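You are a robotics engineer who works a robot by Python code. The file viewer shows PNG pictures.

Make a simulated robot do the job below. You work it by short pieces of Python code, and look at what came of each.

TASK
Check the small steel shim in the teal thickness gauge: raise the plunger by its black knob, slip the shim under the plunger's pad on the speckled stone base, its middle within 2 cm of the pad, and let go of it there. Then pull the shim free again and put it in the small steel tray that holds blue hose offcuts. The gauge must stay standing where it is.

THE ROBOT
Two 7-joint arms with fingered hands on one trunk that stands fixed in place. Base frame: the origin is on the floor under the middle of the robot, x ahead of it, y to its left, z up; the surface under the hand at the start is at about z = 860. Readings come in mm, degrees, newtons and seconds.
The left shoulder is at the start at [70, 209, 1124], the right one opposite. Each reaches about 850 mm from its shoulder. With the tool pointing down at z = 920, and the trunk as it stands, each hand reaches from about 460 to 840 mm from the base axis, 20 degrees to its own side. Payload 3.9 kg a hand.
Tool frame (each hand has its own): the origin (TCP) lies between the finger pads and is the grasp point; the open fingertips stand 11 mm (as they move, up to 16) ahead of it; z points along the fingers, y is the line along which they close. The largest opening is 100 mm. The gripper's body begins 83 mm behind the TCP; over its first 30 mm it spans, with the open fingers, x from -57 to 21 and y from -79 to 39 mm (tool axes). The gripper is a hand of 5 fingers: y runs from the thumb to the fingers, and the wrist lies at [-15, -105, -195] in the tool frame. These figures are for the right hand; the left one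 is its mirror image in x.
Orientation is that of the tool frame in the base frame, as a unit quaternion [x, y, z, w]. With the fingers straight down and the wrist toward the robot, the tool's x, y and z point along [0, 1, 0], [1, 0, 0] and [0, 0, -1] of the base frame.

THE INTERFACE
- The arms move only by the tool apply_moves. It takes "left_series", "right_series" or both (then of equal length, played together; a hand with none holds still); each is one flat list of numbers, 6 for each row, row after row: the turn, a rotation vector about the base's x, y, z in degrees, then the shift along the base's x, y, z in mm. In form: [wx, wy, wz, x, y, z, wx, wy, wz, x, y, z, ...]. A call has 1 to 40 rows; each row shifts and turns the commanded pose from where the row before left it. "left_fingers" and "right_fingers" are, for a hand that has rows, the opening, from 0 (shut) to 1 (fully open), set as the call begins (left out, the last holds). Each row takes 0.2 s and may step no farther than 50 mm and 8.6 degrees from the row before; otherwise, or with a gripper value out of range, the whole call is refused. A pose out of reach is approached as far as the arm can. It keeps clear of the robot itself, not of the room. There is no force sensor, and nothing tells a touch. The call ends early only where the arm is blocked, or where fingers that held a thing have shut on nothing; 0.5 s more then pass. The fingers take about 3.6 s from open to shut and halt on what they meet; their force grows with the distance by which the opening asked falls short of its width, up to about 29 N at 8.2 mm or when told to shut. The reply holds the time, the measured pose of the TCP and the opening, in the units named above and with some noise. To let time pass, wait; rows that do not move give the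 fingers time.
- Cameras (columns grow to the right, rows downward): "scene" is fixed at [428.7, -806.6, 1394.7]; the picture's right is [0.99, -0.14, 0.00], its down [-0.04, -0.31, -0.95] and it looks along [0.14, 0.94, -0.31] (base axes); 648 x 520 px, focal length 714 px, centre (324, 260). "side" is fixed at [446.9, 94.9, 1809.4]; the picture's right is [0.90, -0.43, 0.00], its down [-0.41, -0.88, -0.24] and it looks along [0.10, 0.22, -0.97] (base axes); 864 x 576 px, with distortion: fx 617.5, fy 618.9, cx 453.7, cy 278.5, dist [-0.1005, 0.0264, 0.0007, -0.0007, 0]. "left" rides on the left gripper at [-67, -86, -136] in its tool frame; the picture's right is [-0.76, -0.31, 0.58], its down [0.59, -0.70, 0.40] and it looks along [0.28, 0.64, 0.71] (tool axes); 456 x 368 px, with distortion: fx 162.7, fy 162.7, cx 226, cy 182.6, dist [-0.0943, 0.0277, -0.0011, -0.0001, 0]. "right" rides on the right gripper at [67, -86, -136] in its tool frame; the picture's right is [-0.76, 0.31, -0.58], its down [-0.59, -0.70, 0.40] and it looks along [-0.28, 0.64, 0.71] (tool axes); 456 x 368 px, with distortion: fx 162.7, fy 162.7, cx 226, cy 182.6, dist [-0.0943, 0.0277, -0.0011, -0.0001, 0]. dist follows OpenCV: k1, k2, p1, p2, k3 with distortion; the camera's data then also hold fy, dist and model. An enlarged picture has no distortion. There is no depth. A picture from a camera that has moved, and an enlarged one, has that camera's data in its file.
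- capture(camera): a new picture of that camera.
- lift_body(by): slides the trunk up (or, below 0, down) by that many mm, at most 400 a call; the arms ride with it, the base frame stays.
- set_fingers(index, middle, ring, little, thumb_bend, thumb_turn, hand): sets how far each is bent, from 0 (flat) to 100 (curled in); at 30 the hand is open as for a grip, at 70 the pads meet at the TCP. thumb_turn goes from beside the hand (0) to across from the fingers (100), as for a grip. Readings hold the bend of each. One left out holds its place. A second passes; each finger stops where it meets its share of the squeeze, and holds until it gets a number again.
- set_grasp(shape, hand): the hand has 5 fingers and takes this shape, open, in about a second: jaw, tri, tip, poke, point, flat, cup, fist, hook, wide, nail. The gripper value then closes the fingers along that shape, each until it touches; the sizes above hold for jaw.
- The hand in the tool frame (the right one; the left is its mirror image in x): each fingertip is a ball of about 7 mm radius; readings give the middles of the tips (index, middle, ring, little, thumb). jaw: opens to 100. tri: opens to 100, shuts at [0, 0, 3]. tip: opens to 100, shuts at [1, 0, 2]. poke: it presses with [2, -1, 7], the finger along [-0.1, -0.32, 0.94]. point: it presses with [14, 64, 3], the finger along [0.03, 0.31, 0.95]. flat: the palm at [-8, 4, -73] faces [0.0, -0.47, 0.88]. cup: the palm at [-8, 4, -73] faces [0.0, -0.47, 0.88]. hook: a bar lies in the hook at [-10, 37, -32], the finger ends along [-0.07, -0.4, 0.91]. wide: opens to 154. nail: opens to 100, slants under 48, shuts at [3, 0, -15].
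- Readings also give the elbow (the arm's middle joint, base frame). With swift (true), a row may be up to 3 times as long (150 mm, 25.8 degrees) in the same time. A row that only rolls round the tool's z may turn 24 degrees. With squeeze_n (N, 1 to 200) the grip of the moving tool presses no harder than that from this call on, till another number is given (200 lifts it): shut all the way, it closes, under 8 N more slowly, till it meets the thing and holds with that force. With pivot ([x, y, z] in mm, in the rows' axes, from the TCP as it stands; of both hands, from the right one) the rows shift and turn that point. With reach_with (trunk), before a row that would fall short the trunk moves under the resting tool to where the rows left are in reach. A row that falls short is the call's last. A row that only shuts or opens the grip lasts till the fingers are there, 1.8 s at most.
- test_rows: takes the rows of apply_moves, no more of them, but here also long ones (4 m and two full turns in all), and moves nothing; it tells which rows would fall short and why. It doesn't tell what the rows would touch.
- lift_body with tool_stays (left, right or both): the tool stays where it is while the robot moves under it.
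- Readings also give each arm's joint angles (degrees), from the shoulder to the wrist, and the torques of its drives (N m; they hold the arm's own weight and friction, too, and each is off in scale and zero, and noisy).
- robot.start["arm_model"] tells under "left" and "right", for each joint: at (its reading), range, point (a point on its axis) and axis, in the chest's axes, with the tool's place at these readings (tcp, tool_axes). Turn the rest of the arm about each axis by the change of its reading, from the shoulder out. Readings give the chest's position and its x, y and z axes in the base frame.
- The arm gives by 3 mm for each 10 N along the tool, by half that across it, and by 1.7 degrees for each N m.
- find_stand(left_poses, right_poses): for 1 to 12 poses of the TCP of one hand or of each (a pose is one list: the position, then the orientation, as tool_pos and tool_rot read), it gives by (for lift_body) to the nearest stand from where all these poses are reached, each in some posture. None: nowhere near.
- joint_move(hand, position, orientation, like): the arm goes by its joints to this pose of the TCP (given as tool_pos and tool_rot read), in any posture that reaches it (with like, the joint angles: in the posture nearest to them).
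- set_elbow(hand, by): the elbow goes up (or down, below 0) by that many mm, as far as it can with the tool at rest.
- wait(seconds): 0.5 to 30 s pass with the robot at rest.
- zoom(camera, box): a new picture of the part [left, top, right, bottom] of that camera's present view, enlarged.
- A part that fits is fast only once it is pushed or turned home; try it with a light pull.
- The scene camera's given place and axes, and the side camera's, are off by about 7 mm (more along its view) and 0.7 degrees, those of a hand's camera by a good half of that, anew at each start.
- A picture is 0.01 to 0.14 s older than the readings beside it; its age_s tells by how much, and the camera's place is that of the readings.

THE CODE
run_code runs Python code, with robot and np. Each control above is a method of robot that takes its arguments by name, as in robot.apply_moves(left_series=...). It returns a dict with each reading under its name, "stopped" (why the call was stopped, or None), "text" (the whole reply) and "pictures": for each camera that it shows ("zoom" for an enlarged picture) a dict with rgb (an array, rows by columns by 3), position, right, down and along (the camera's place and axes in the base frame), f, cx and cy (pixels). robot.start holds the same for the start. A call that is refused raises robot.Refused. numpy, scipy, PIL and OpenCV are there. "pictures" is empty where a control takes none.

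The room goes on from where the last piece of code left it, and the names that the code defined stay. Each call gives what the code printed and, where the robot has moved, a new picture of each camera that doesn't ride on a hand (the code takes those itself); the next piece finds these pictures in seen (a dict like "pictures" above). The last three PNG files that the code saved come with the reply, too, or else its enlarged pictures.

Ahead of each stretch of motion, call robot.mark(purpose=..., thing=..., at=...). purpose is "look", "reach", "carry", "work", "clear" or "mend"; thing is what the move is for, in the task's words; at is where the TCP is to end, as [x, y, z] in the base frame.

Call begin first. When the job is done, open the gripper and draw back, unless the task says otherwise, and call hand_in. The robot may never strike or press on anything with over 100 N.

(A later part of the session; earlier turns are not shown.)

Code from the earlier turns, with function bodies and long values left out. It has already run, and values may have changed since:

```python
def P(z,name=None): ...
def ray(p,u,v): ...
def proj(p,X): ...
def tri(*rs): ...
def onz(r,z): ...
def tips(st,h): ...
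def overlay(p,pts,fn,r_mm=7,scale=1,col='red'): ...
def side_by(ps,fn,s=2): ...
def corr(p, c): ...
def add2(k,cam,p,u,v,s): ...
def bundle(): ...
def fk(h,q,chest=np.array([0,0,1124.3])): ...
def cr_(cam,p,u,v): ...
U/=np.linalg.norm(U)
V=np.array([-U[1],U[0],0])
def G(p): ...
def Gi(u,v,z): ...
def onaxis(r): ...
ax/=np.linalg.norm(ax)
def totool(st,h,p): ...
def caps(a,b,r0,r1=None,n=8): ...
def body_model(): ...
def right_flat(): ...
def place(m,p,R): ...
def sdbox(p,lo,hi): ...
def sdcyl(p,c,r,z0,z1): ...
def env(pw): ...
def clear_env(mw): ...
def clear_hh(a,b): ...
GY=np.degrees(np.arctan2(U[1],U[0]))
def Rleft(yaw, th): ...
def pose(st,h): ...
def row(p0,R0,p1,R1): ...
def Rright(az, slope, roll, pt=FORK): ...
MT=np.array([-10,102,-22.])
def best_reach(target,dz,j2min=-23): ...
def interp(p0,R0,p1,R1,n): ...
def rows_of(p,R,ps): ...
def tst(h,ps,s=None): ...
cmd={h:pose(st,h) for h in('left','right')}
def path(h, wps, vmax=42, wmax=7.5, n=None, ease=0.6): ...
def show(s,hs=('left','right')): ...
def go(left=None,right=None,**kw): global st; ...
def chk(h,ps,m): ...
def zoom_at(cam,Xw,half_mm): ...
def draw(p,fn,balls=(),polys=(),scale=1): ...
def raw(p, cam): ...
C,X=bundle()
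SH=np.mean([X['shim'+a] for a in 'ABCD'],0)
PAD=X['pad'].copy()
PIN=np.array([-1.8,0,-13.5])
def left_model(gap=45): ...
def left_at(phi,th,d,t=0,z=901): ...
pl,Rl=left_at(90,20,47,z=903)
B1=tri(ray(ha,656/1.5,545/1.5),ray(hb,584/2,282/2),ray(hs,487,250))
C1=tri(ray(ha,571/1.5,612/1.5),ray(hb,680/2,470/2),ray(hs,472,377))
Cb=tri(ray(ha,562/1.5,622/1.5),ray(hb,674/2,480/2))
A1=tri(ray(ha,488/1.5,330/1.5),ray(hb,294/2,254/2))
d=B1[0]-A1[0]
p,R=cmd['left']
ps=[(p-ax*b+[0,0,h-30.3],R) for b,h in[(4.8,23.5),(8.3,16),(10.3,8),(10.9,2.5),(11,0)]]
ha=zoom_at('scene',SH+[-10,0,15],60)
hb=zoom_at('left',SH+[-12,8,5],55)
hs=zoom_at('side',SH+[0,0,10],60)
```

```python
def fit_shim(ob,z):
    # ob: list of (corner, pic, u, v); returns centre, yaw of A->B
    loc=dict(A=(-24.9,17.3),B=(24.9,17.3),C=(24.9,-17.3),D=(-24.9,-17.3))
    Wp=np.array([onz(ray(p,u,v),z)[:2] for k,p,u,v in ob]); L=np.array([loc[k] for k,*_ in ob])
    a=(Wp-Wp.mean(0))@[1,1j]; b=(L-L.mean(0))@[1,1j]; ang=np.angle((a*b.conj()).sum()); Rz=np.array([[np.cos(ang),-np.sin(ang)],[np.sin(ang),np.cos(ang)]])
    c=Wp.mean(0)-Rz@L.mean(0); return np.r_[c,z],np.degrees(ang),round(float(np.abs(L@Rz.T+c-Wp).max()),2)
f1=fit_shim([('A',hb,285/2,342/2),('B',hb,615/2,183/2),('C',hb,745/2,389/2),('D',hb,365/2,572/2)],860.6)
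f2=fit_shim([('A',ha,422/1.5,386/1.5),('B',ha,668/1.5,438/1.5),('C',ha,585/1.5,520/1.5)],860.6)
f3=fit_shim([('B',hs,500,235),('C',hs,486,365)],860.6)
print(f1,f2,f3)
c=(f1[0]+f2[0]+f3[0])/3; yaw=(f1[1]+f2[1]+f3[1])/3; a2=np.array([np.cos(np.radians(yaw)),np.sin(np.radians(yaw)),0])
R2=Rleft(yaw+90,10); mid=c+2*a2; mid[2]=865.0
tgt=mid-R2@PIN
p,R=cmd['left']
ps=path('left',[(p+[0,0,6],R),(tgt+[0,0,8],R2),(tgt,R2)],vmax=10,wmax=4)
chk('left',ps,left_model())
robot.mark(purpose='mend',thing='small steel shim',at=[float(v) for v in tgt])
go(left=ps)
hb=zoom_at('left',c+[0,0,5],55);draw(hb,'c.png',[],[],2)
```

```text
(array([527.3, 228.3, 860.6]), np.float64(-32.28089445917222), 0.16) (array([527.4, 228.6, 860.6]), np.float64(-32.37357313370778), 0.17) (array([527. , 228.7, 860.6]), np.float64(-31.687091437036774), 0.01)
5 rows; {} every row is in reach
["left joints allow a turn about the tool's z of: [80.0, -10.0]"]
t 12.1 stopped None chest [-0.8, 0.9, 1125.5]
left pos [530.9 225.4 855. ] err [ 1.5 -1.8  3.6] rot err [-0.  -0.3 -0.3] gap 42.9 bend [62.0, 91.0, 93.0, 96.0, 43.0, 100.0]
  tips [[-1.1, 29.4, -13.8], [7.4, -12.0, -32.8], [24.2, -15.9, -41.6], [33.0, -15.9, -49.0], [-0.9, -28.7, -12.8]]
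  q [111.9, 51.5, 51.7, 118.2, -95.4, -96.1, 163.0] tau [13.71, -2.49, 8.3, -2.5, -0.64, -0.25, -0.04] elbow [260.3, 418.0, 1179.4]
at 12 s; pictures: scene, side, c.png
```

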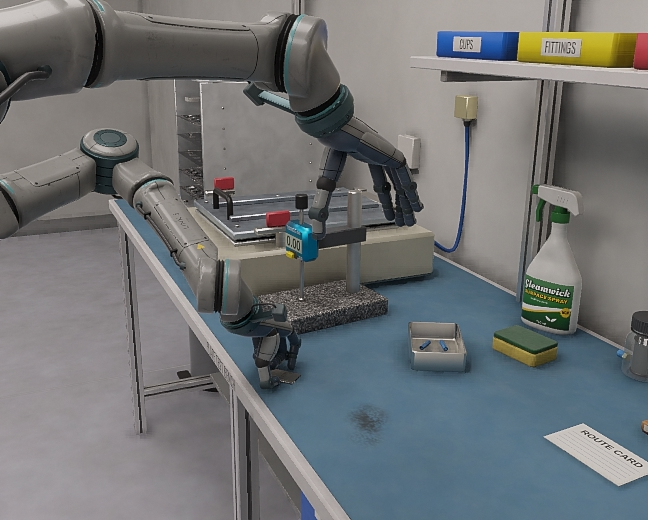

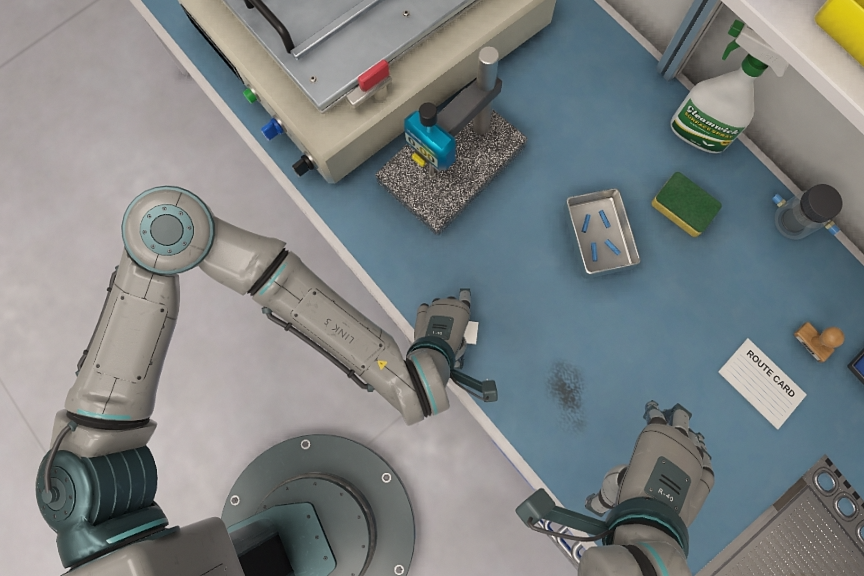

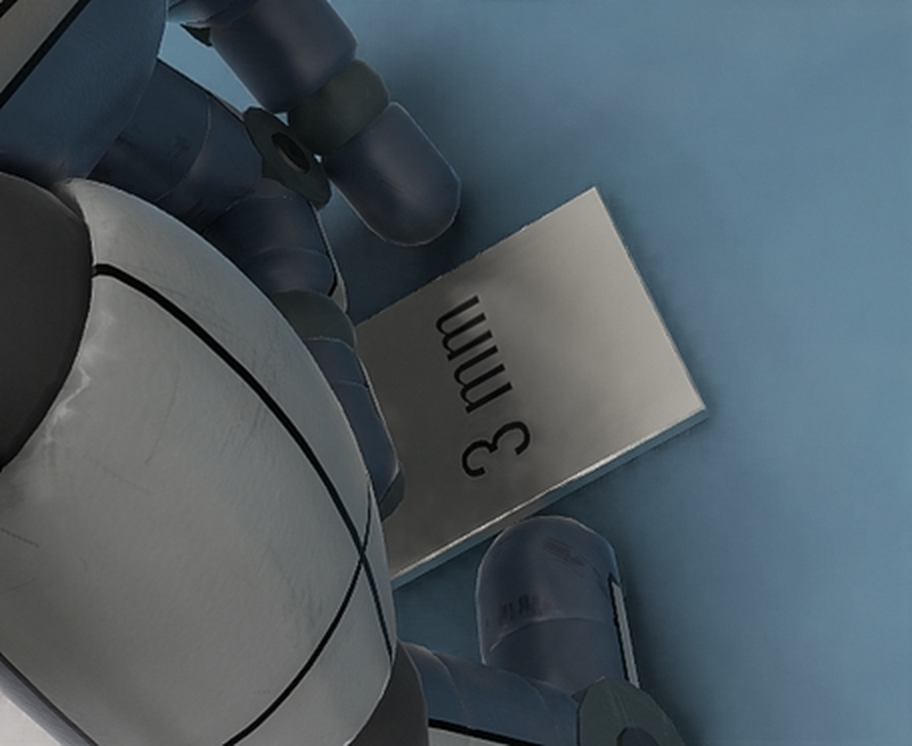

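```python
p,R=cmd['left']; p=p-2.5*a2
go(left=[(p,R)]*6,left_fingers=0.0,squeeze_n=7)
robot.mark(purpose='carry',thing='small steel shim',at=[float(v) for v in left_at(90,10,43,z=903)[0]])
go(left=[(p+[0,0,8*i],R) for i in range(1,4)])
ha=zoom_at('scene',c+[0,0,28],60); hb=zoom_at('left',c+[0,0,25],55)
draw(ha,'a.png',[],[],1.5);draw(hb,'b.png',[],[],2)
```

```text
["left joints allow a turn about the tool's z of: [80.0, -10.0]"]
t 13.8 stopped None chest [-0.5, 0.8, 1125.4]
left pos [528.5 227.5 854.5] err [ 1.2 -1.   3.1] rot err [ 0.1 -0.3 -0.2] gap 27.5 bend [71.0, 97.0, 98.0, 100.0, 47.0, 100.0]
  tips [[-3.4, 19.9, -14.1], [8.1, -14.5, -41.3], [23.2, -19.5, -47.8], [30.1, -17.8, -57.5], [-1.9, -21.8, -14.6]]
  q [112.0, 51.7, 51.4, 118.6, -95.7, -96.3, 163.5] tau [13.3, -3.11, 9.0, -2.4, -0.41, -0.06, -0.02] elbow [261.2, 421.0, 1180.5]
["left joints allow a turn about the tool's z of: [80.0, -10.0]"]
t 14.8 stopped None chest [0.1, 0.9, 1125.4]
left pos [526.8 227.8 876.7] err [-0.5 -0.7  1.3] rot err [-0.  -0.3 -0.2] gap 26.9 bend [71.0, 98.0, 99.0, 100.0, 47.0, 100.0]
  tips [[-2.5, 21.5, -13.5], [7.6, -14.7, -43.5], [22.5, -17.8, -51.9], [31.8, -17.8, -58.3], [-2.5, -22.4, -14.8]]
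  q [115.3, 52.7, 51.8, 119.8, -92.2, -98.0, 162.4] tau [15.27, -3.47, 10.45, -2.9, -0.83, -0.49, 0.01] elbow [251.1, 423.8, 1191.3]
at 15 s; pictures: scene, side, a.png, b.png
```

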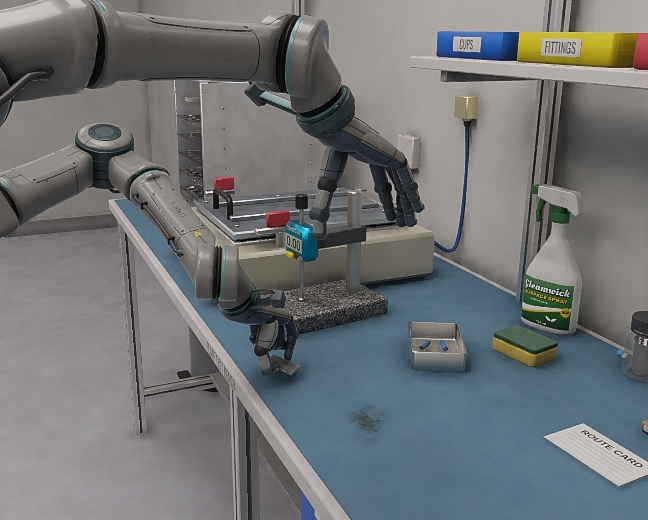

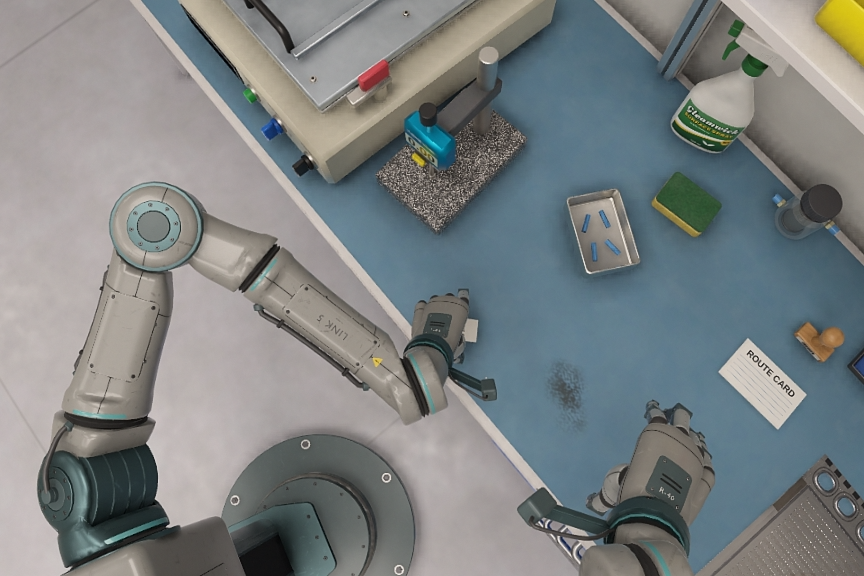

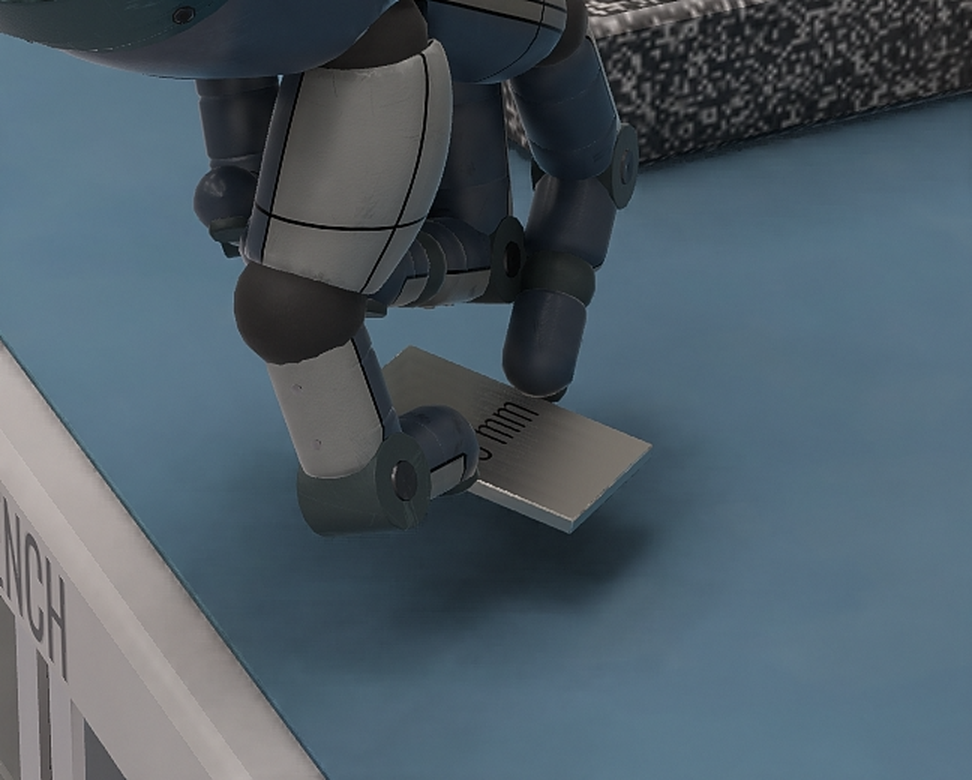

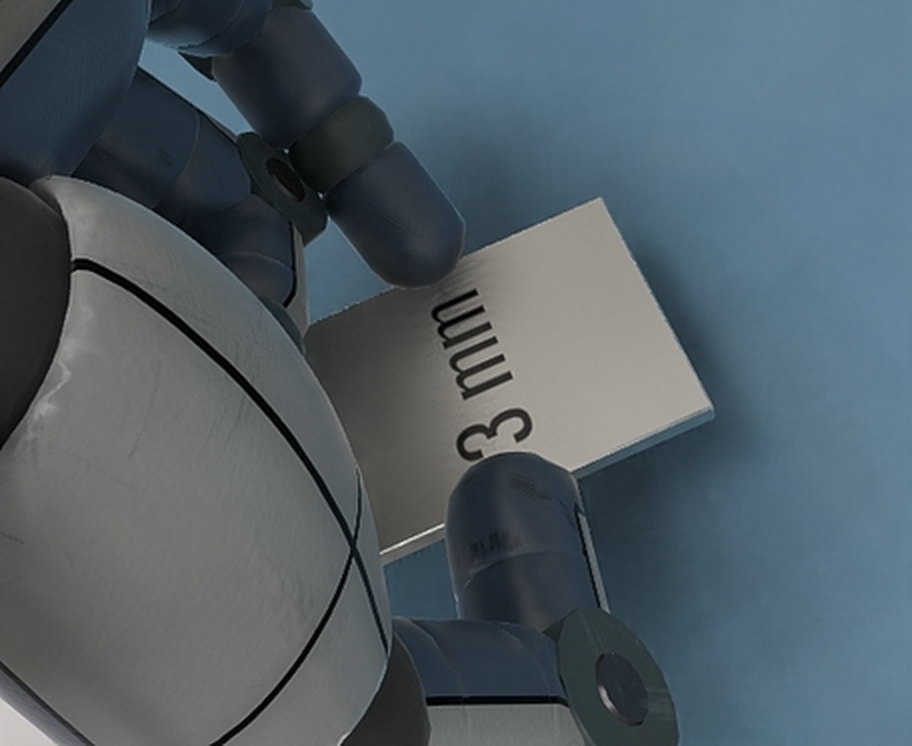

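```python
hb2=zoom_at('left',c+[0,0,25],55); draw(hb2,'b.png',[],[],2)
pl,Rl=left_at(103,10,45,z=903.3)   # nails touching the stone
p,R=cmd['left']
Rm=Rleft(85,10)
ps=path('left',[(p+[3,5,55],R),(np.array([545,340,935.]),Rm),(pl+[0,0,42],Rl),(pl+[0,0,24],Rl)],vmax=30,wmax=6.5)
chk('left',ps+[(pl,Rl)],left_model()); print(np.array([G(q) for q,_ in ps]))
```

```text
17 rows; {'head': (13.8, 'thumb'), 'btn': (9.1, 'palm'), 'arm': (53.6, 'palm'), 'mach': (57.9, 'index')} every row is in reach
[[-150.  -202.3  886.3]
 [-147.1 -198.7  900.8]
 [-141.3 -189.9  916.5]
 [-131.7 -174.4  928.1]
 [-120.9 -156.   932.5]
 [-110.  -137.1  933.4]
 [ -99.8 -118.9  933.9]
 [ -90.3 -101.5  934. ]
 [ -81.6  -85.2  934. ]
 [ -73.7  -70.   933.7]
 [ -66.6  -56.1  933.3]
 [ -60.2  -43.3  932.3]
 [ -54.4  -31.9  930.5]
 [ -49.4  -22.   927.5]
 [ -45.3  -14.   922.7]
 [ -43.3  -10.   913.7]]
at 15 s; pictures: scene, side, b.png
```

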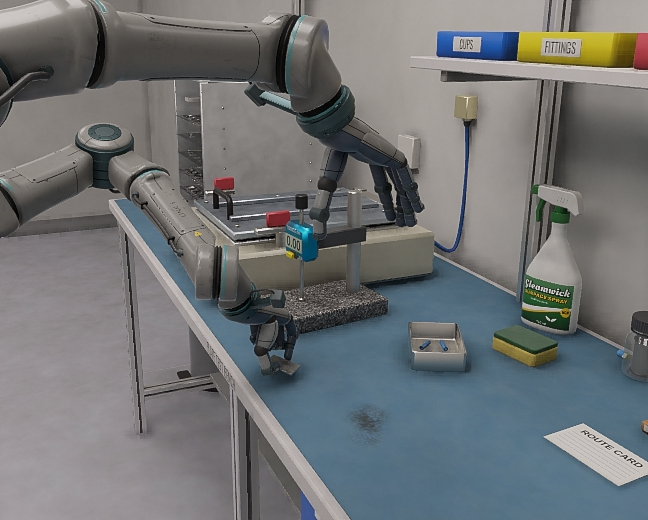

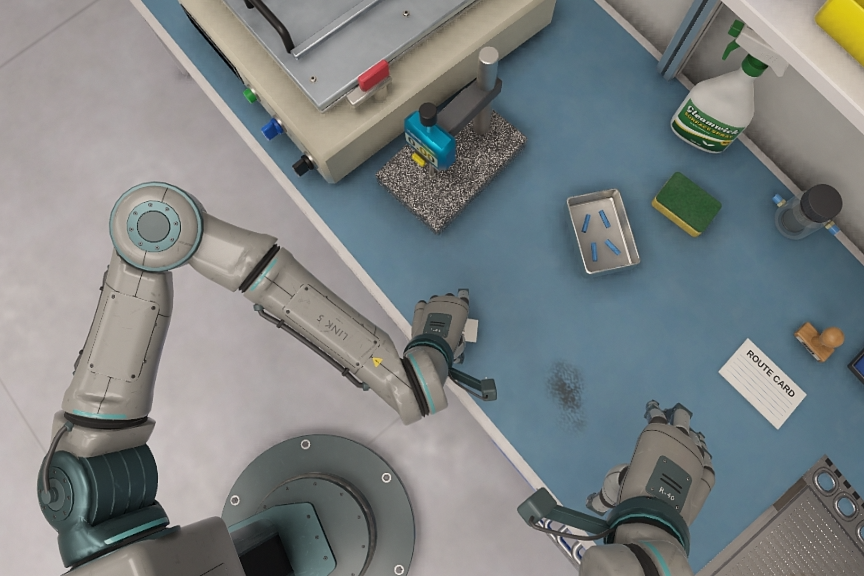

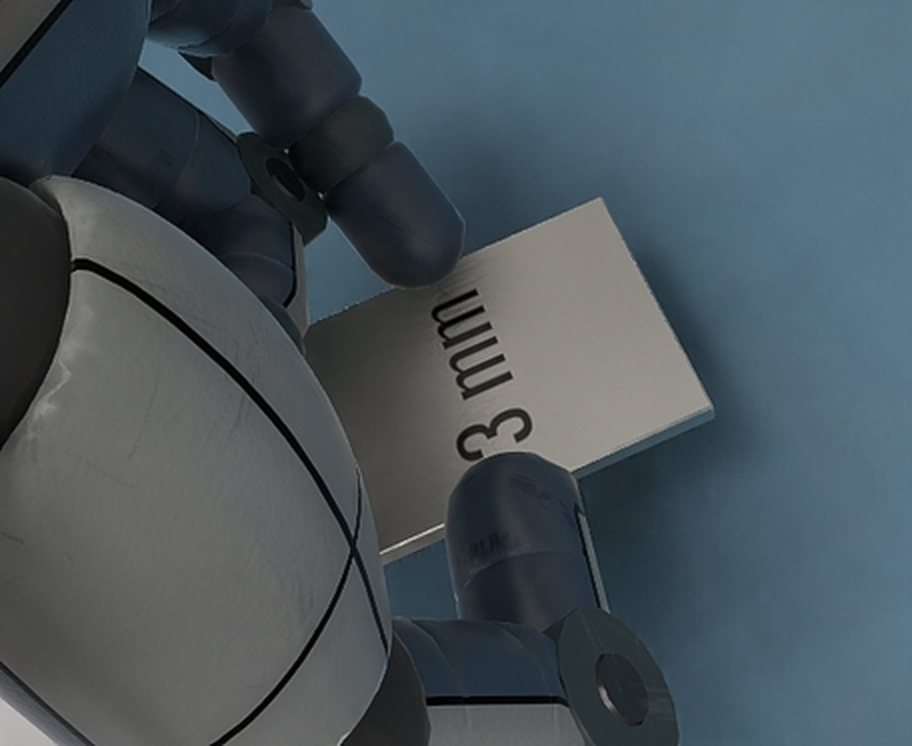

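```python
robot.mark(purpose='carry',thing='small steel shim',at=[float(v) for v in pl])
ps=path('left',[(p+[3,5,48],R),(np.array([545,340,927.]),Rm),(pl+[0,0,34]-4*U,Rl),(pl+[0,0,20],Rl)],vmax=30,wmax=6.5)
chk('left',ps+[(pl,Rl)],left_model())
go(left=ps)
cc=Gi(-40,-10,912)
ha=zoom_at('scene',cc+[0,0,40],110); hb=zoom_at('left',cc,70)
draw(ha,'a.png',[],[],1.5);draw(hb,'b.png',[],[],2)
```

```text
16 rows; {'head': (13.9, 'thumb'), 'btn': (9.1, 'palm'), 'arm': (53.6, 'palm'), 'mach': (57.9, 'index')} every row is in reach
["left joints allow a turn about the tool's z of: [340.0, -30.0]"]
t 18.3 stopped None chest [0.1, 0.4, 1123.1]
left pos [554.4 448.7 909.6] err [ 0.9  0.2 -0.1] rot err [-0.1 -0.3 -0.1] gap 26.9 bend [71.0, 97.0, 99.0, 100.0, 47.0, 100.0]
  tips [[-1.9, 19.9, -14.6], [8.4, -15.5, -41.9], [23.2, -19.0, -50.1], [31.8, -17.8, -58.3], [-1.7, -21.6, -14.3]]
  q [131.5, 24.9, 6.2, 79.2, -36.2, -88.8, 172.3] tau [19.12, -5.28, 4.84, -7.07, -0.85, -0.47, 0.01] elbow [285.3, 324.9, 1275.0]
at 18 s; pictures: scene, side, a.png, b.png
```

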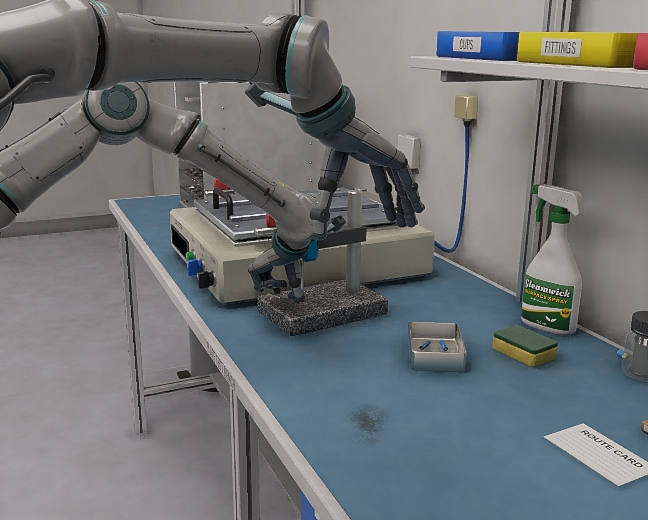

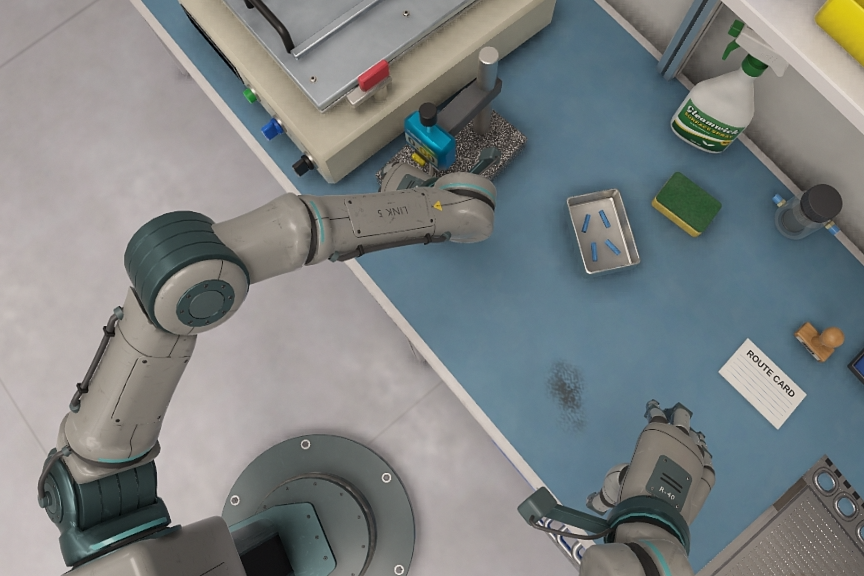

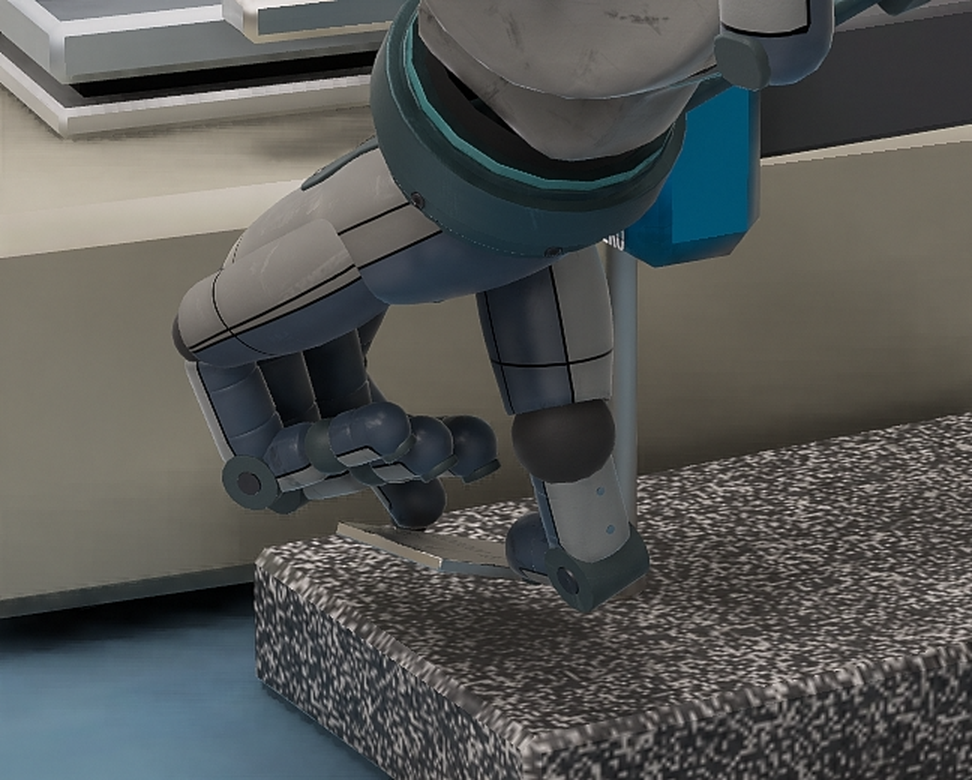

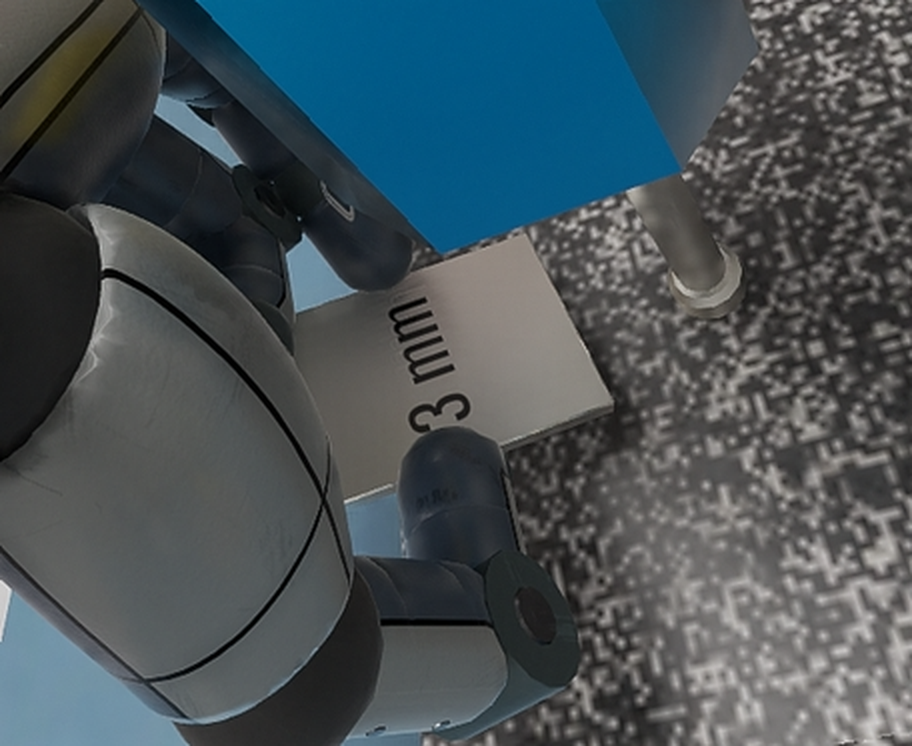

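```python
print('pad from left cam',G(onz(ray(hb,706/2,275/2),898.3)))
ps=[(pl+[0,0,h],Rl) for h in(14,7,2.5,0.3)]
chk('left',ps,left_model())
go(left=ps)
robot.mark(purpose='clear',thing='small steel shim',at=[float(v) for v in pl])
go(left=[cmd['left']],left_fingers=0.46)
cc=Gi(-40,-10,897)
ha=zoom_at('scene',cc+[0,0,20],80); hb=zoom_at('left',cc,70); hs=zoom_at('side',Gi(-30,0,990),70)
draw(ha,'a.png',[],[],1.5);draw(hb,'b.png',[],[],2);draw(hs,'c.png')
```

```text
pad from left cam [  0.2  -1.3 898.3]
4 rows; {'head': (14.4, 'palm'), 'btn': (9.0, 'palm'), 'arm': (53.6, 'palm'), 'mach': (57.9, 'index')} every row is in reach
["left joints allow a turn about the tool's z of: [340.0, -30.0]"]
t 19.6 stopped None chest [-0.0, 0.4, 1122.7]
left pos [553.6 447.9 891.6] err [ 0.1 -0.6  1.6] rot err [-0.1 -0.3 -0.2] gap 26.9 bend [71.0, 97.0, 99.0, 100.0, 47.0, 100.0]
  tips [[-1.9, 19.9, -14.6], [8.4, -15.5, -41.9], [23.2, -19.0, -50.1], [31.8, -17.8, -58.3], [-1.7, -21.6, -14.3]]
  q [129.7, 19.7, 0.6, 79.0, -32.2, -82.0, 168.5] tau [18.66, -4.83, 3.73, -7.34, -0.83, -0.38, 0.02] elbow [296.8, 304.9, 1270.1]
["left joints allow a turn about the tool's z of: [340.0, -30.0]"]
t 20.9 stopped None chest [-0.1, 0.4, 1122.7]
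left pos [553.5 447.9 891.5] err [ 0.  -0.6  1.5] rot err [-0.1 -0.3 -0.2] gap 46.1 bend [60.0, 92.0, 94.0, 96.0, 42.0, 100.0]
  tips [[-1.2, 30.4, -13.6], [9.2, -12.0, -32.4], [24.0, -17.1, -40.9], [32.8, -16.3, -50.4], [-0.8, -29.7, -12.6]]
  q [129.7, 19.7, 0.7, 79.0, -32.3, -82.0, 168.5] tau [19.28, -4.63, 3.48, -7.15, -0.65, -0.42, -0.02] elbow [298.6, 305.0, 1275.6]
at 21 s; pictures: scene, side, a.png, b.png, c.png
```

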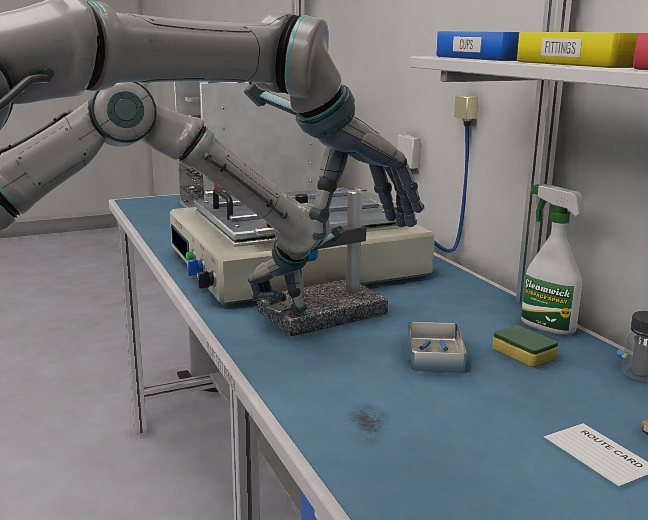

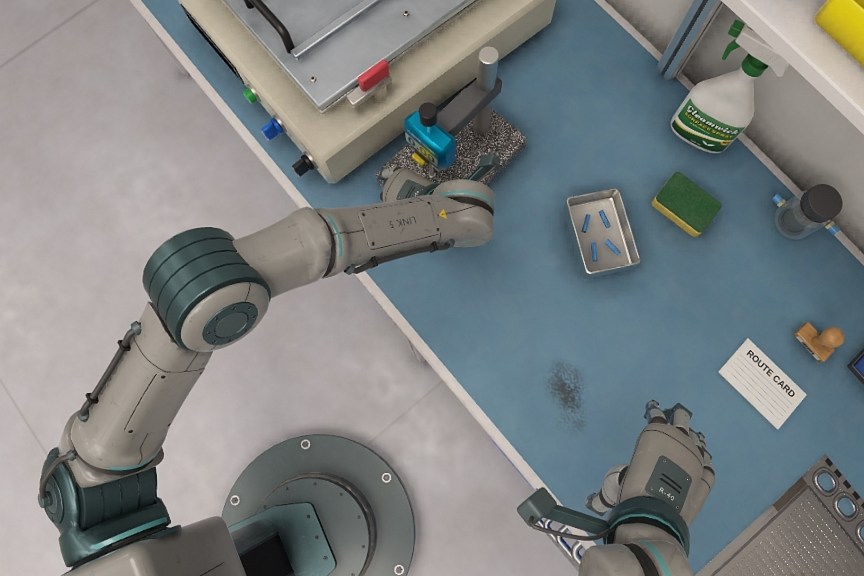

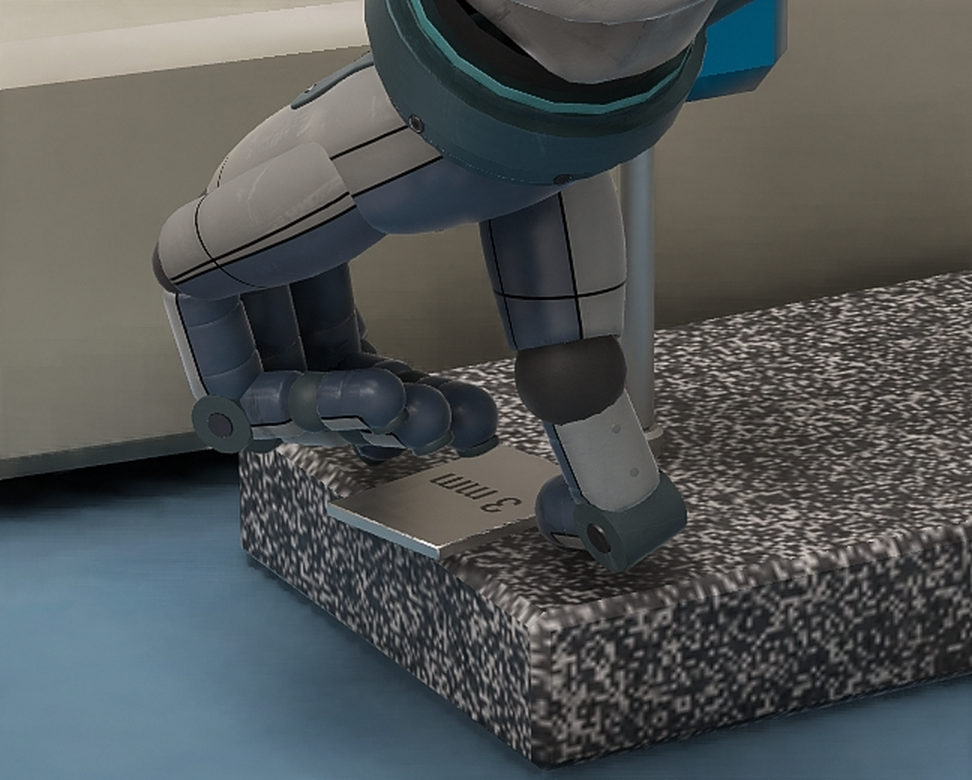

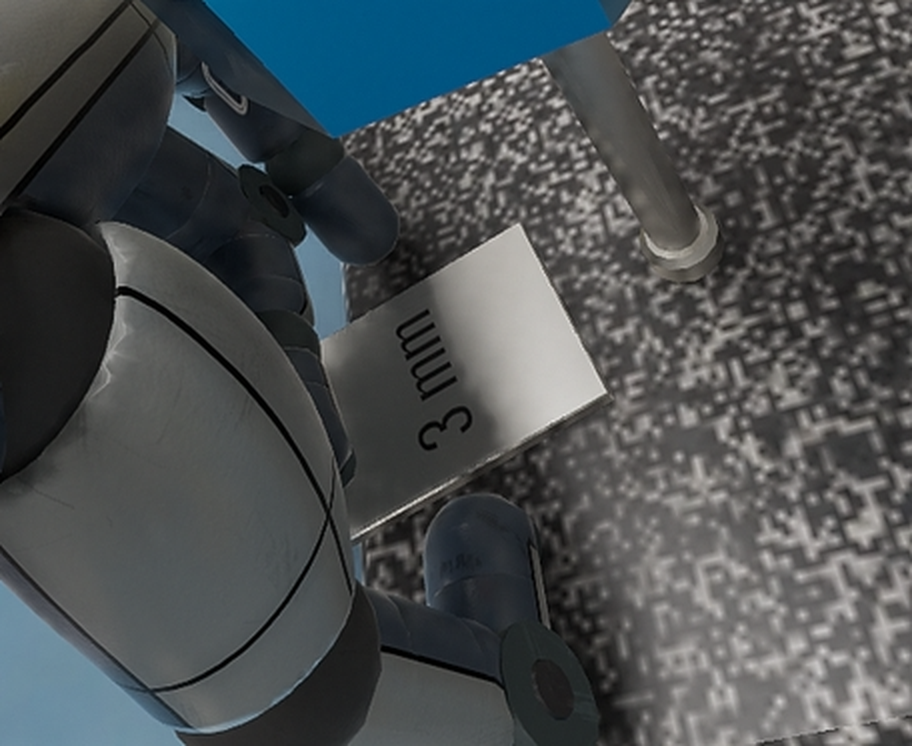

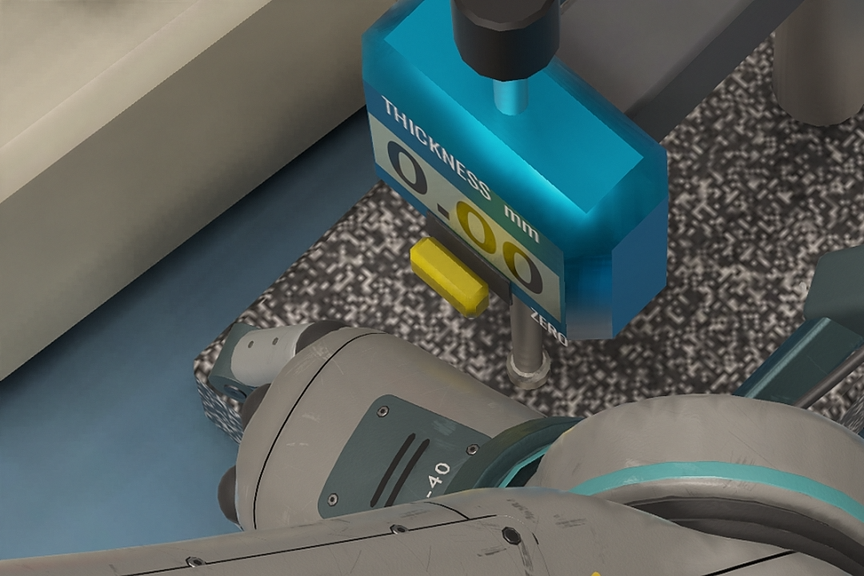

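```python
ZS=895.8
f1=fit_shim([('B',hb,520/2,224/2),('C',hb,607/2,394/2)],ZS); f2=fit_shim([('A',ha,328/1.5,504/1.5),('D',ha,438/1.5,547/1.5),('B',ha,506/1.5,445/1.5)],ZS)
print(G(f1[0]),f1[1]-GY,G(f2[0]),f2[1]-GY,f2[2],'pad',G(onz(ray(hb,678/2,235/2),898.5)))
p0,R0=cmd['right']
IT=np.array([14,62,-3.5])
for nm,pt in(('flat',MT),('point',IT)):
  for az,sl in[(64,16),(64,22),(64,28),(58,22)]:
    ok=None
    for d in(60,50,42,36,30,24,18,12):
        t=Gi(-d*np.cos(np.radians(13)),-d*np.sin(np.radians(13)),902); R=Rright(az,sl,0,pt)
        r=tst('right',interp(p0,R0,t-R@pt,R,6))
        if r.startswith('every'): ok=d
        else: break
    print(nm,az,sl,ok,r[:150])
```

```text
[-46.2  -9.7 895.8] 13.324520979297542 [-46.1 -11.1 895.8] 13.336436992279754 0.8 pad [ -1.   -0.6 898.5]
flat 64 16 24 right hand would fall short: row 6 (row 6: joint 2 at its end (1 is at the shoulder); short by 8.0 mm and 1.0 degrees; the last pose is in reach with 
flat 64 22 30 right hand would fall short: row 6 (row 6: joint 2 at its end (1 is at the shoulder); short by 11.0 mm and 1.0 degrees; the last pose is in reach with
flat 64 28 42 right hand would fall short: row 6 (row 6: the arm would meet the robot's body; short by 5.0 mm and 0.0 degrees; the last pose is in reach with the tr
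flat 58 22 36 right hand would fall short: row 6 (row 6: the arm would meet the robot's body; short by 8.0 mm and 1.0 degrees; the last pose is in reach with the tr
point 64 16 42 right hand would fall short: row 6 (row 6: the arm would meet the robot's body; short by 5.0 mm and 0.0 degrees; the last pose is in reach with the tr
point 64 22 50 right hand would fall short: row 6 (row 6: the arm would meet the robot's body; short by 4.0 mm and 0.0 degrees; the last pose is in reach with the tr
point 64 28 60 right hand would fall short: row 6 (row 6: the arm would meet the robot's body; short by 5.0 mm and 0.0 degrees; no clear posture reaches the last pos
point 58 22 50 right hand would fall short: row 6 (row 6: joint 2 at its end (1 is at the shoulder); short by 9.0 mm and 1.0 degrees; the last pose is in reach with
at 21 s; pictures: scene, side
```

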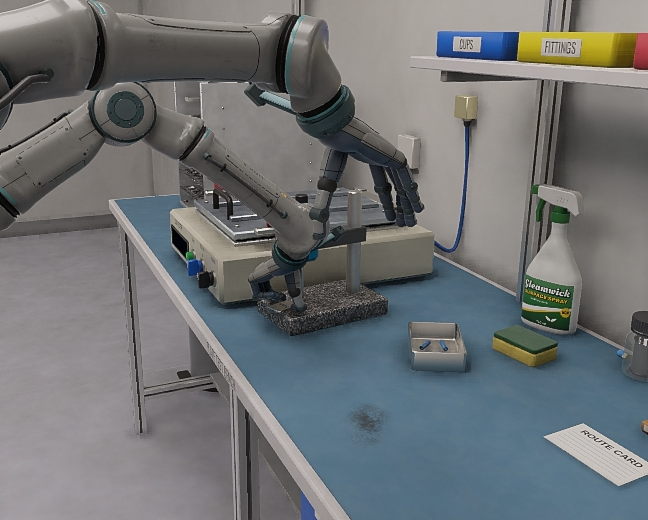

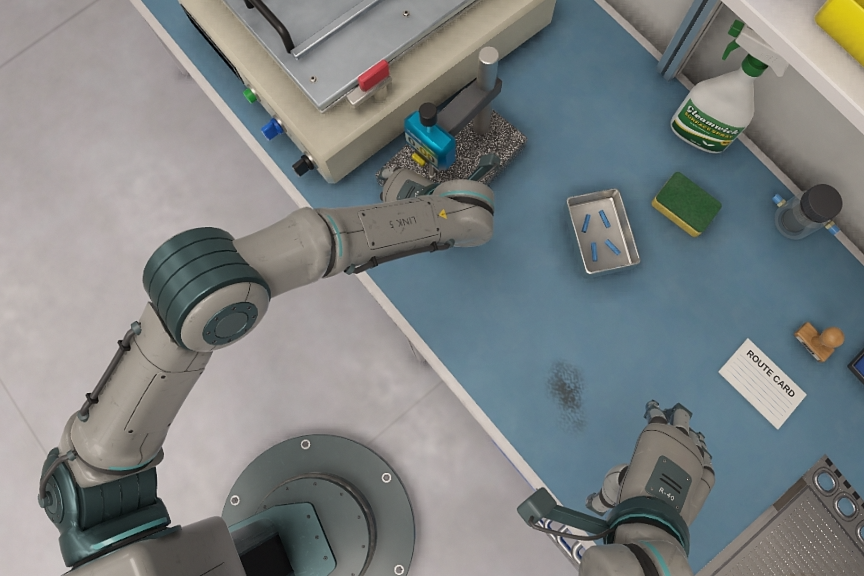

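```python
KN=np.array([*X['knobtop'][:2],1094.3])
Rk=Rleft(GY+35,0); pk=KN-Rk@PIN
robot.mark(purpose='reach',thing='black knob of the plunger',at=[float(v) for v in pk])
st=robot.set_grasp(shape='flat',hand='right'); show(st)
a=zoom_at('scene',np.array(st['right_tool_pos'])+[30,15,70],130); b=zoom_at('side',np.array(st['right_tool_pos'])+[30,15,70],140)
T=tips(st,'right'); draw(a,'a.png',T,[],1.5); draw(b,'b.png',T)
```

```text
t 21.8 stopped None chest [-0.1, 0.4, 1122.7]
left pos [553.5 447.9 891.5] err [ 0.  -0.6  1.5] rot err [-0.1 -0.3 -0.2] gap 46.2 bend [60.0, 91.0, 94.0, 96.0, 42.0, 100.0]
  tips [[-1.2, 30.4, -13.6], [9.2, -12.0, -32.4], [24.0, -17.1, -40.9], [35.0, -15.7, -49.6], [-0.8, -29.7, -12.6]]
  q [129.7, 19.7, 0.7, 79.0, -32.3, -82.0, 168.5] tau [18.72, -5.22, 3.57, -7.15, -0.67, -0.43, 0.02] elbow [298.6, 305.0, 1275.6]
right pos [ 598.9    0.8 1175.2] err [-0.7  0.7  0.1] rot err [0. 0. 0.] gap 0.0 bend [0.0, 4.0, 2.0, 3.0, 70.0, 9.0]
  tips [[11.3, 92.6, -26.5], [-9.9, 97.0, -16.9], [-32.0, 91.4, -23.0], [-53.6, 70.2, -35.0], [48.9, 50.3, -42.5]]
  q [149.9, 12.4, 42.6, 76.9, -20.1, -59.6, 28.7] tau [14.42, 1.11, 3.82, -7.81, -0.11, 0.69, 0.15] elbow [231.0, -247.7, 1361.5]
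at 22 s; pictures: scene, side, a.png, b.png
```

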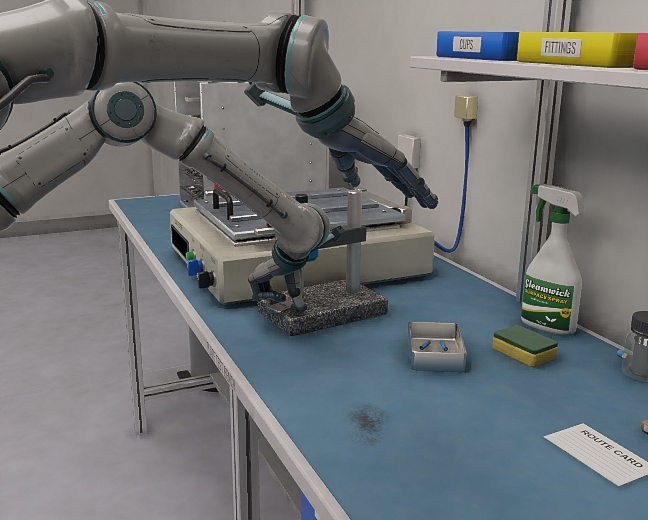

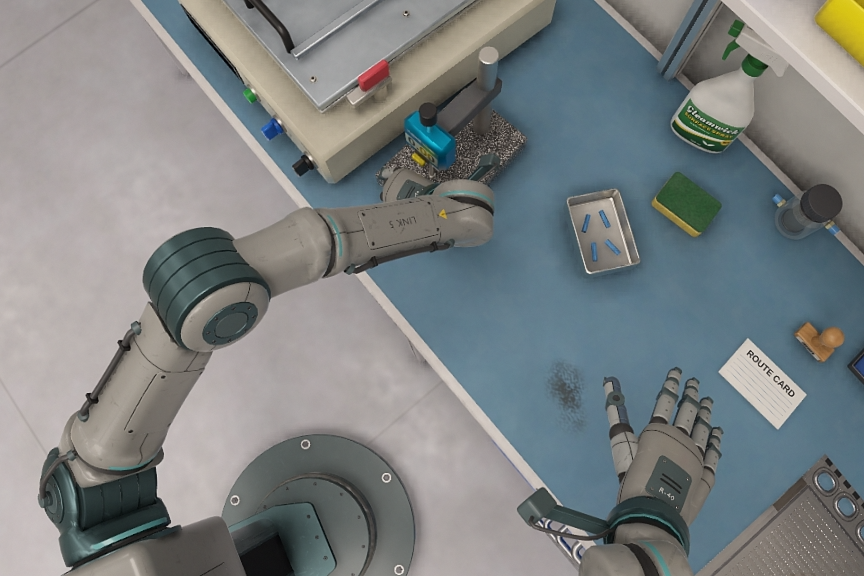

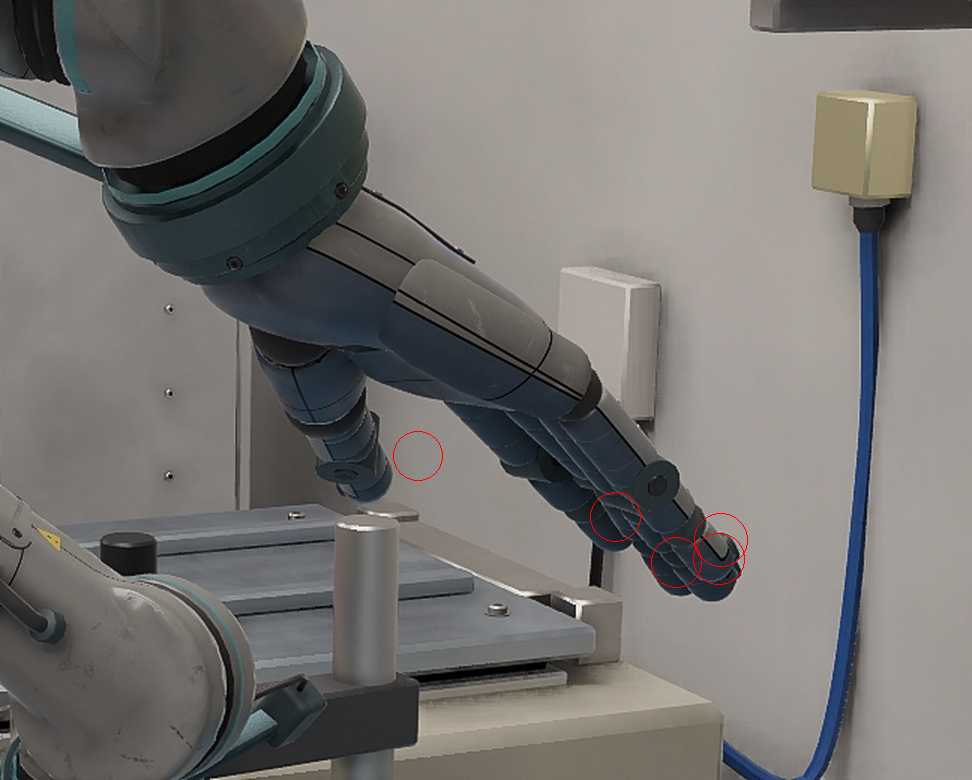

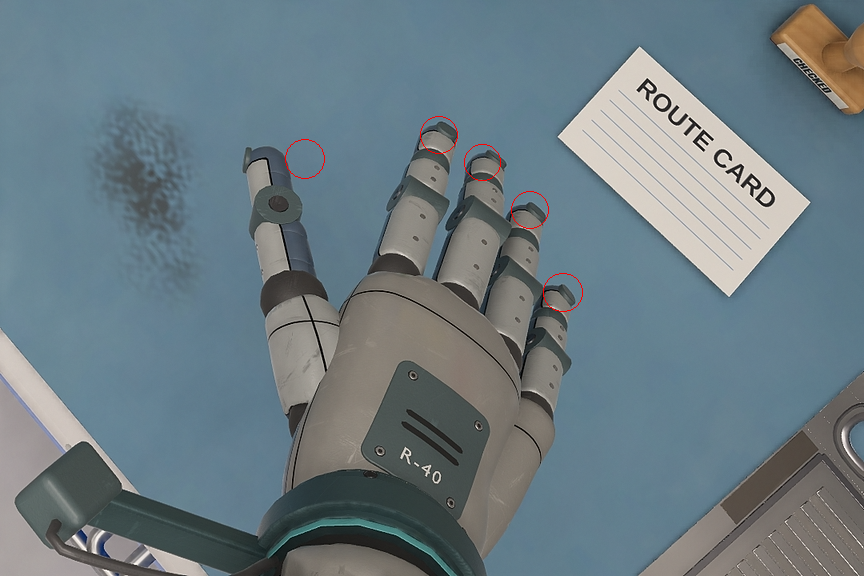

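```python
for n,(p1,p2) in dict(thumb=((365,475),(266,166)),index=((612,527),(439,141)),middle=((678,569),(484,169)),ring=((713,576),(529,221))).items():
    q,e=tri(ray(a,p1[0]/1.5,p1[1]/1.5),ray(b,*p2)); print(n,totool(st,'right',q),e)
MT=np.array([-10,96.5,-16.5])
def right_flat():
    m={k:[(-x,y,z,r) for x,y,z,r in v] for k,v in body_model().items()}
    m['index']=caps((11,29,-77.6),(11,92,-26),9,7,9); m['middle']=caps((-10,33,-76),MT,9,7,9)
    m['rl']=caps((-30,28,-77),(-32,90,-21),9,7,9)+caps((-49,18,-79),(-54,70,-35),9,7,8)
    m['thumb']=caps((10,-24,-90),(35,5,-65),14,12,5)+caps((35,5,-65),(61,42,-35),11,8,6)
    return m
E=np.cos(np.radians(13))*U+np.sin(np.radians(13))*V   # push direction
Rr=Rright(64,18,0,MT)
def right_at(d,z,t=0): return Gi(0,0,z)-d*E+t*np.cross([0,0,1],E)-Rr@MT
p,R=cmd['left']
N=20
psL=path('left',[(p+[0,0,16]-4*U,R),(p+[0,0,70]-50*U,Rleft(GY+90,8)),(Gi(-95,-5,1075),Rleft(GY+50,2)),(Gi(-30,0,1122),Rk),(pk+[0,0,25],Rk)],n=N)
pr0,Rr0=cmd['right']; pr=right_at(95,925)
psR=path('right',[(pr+[-10,-90,60],Rright(58,22,0,MT)),(pr,Rr)],n=N,ease=.9)
chk('left',psL+[(pk,Rk)],left_model()); chk('right',psR,right_flat())
print([clear_hh(place(left_model(),*l),place(right_flat(),*r))[0] for l,r in zip(psL,psR)])
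print('right low',min((s[:,2]-s[:,3]).min() for r in psR for s in place(right_flat(),*r).values()))
print(robot.test_rows(left_series=rows_of(*cmd['left'],psL),right_series=rows_of(*cmd['right'],psR))['text'])
for h,ps in(('left',psL),('right',psR)):
    r=np.array(rows_of(*cmd[h],ps)).reshape(-1,6); print(np.linalg.norm(r[:,:3],axis=1),np.linalg.norm(r[:,3:],axis=1))
print(np.array([G(q) for q,_ in psL]))
print('knob clr',[round(float(min((sdcyl(np.c_[(s[:,:3]-PAD)@U,(s[:,:3]-PAD)@V,s[:,2]],(0,0),12,1048,1103)-s[:,3]).min() for s in place(left_model(),*l).values())),1) for l in psL+[(pk,Rk)]])
```

```text
thumb [ 58.3  39.8 -36.9] [0.9, 0.9]
index [  9.8  90.9 -24.3] [0.7, 0.7]
middle [-12.   95.7 -15.5] [0.1, 0.1]
ring [-34.5  88.1 -19.3] [0.8, 0.8]
21 rows; {'head': (18.2, 'palm'), 'btn': (12.6, 'palm'), 'arm': (55.8, 'index'), 'mach': (58.5, 'index')} every row is in reach
20 rows; {} every row is in reach
[218.1, 201.6, 180.5, 157.1, 134.1, 113.5, 98.1, 91.1, 95.0, 109.5, 109.0, 95.8, 93.0, 104.2, 123.3, 146.2, 167.4, 180.3, 186.1, 186.5]
right low 911.8314682706415
every row is in reach
left fingertips at the last pose, as now bent (base frame): [[606.0, 499.0, 1120.0], [575.0, 469.0, 1139.0], [559.0, 473.0, 1147.0], [551.0, 480.0, 1155.0], [573.0, 449.0, 1119.0]]
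right fingertips at the last pose, as now bent (base frame): [[489.0, 422.0, 932.0], [512.0, 419.0, 925.0], [528.0, 402.0, 929.0], [536.0, 370.0, 931.0], [435.0, 399.0, 929.0]]
[0.5 1.6 2.6 3.5 3.9 4.2 4.5 4.7 4.8 4.9 4.9 4.8 4.7 4.5 4.2 3.9 3.3 2.1 0.9 0.2] [10.3 13.7 16.8 18.2 15.6 14.6 14.3 14.2 14.1 14.  14.  14.1 14.1 14.5 15.7 18.8 19.3 16.7 13.7 10.3]
[0.5 1.1 1.6 2.  2.3 2.6 2.9 3.  3.1 3.2 3.2 3.1 2.9 2.7 2.4 2.1 1.7 1.3 0.8 0.4] [ 5.6 11.5 16.7 21.3 25.3 28.5 31.2 33.1 34.4 35.1 35.1 34.4 33.1 31.2 28.5 25.3 21.3 16.7 11.5  5.6]
[[ -46.9  -10.   899.6]
 [ -53.8  -10.   911.5]
 [ -63.7  -10.   925. ]
 [ -75.1  -10.   939.3]
 [ -82.6   -9.7  953. ]
 [ -87.5   -9.4  966.7]
 [ -90.8   -9.   980.7]
 [ -92.8   -8.4  994.7]
 [ -93.9   -7.9 1008.7]
 [ -94.2   -7.3 1022.7]
 [ -93.4   -6.6 1036.7]
 [ -91.3   -5.9 1050.6]
 [ -87.5   -5.1 1064.2]
 [ -81.5   -4.3 1077.4]
 [ -72.2   -3.3 1090. ]
 [ -57.7   -2.1 1101.8]
 [ -40.2   -0.9 1110.1]
 [ -23.7    0.2 1112.4]
 [ -10.3    1.  1110. ]
 [  -0.9    1.5 1105.8]]
knob clr [50.7, 50.5, 52.2, 58.0, 62.2, 64.8, 65.5, 64.7, 62.7, 58.6, 53.6, 47.6, 40.7, 35.7, 31.3, 21.8, 16.5, 16.8, 16.5, 16.5, 1.7]
at 22 s; pictures: scene, side
```

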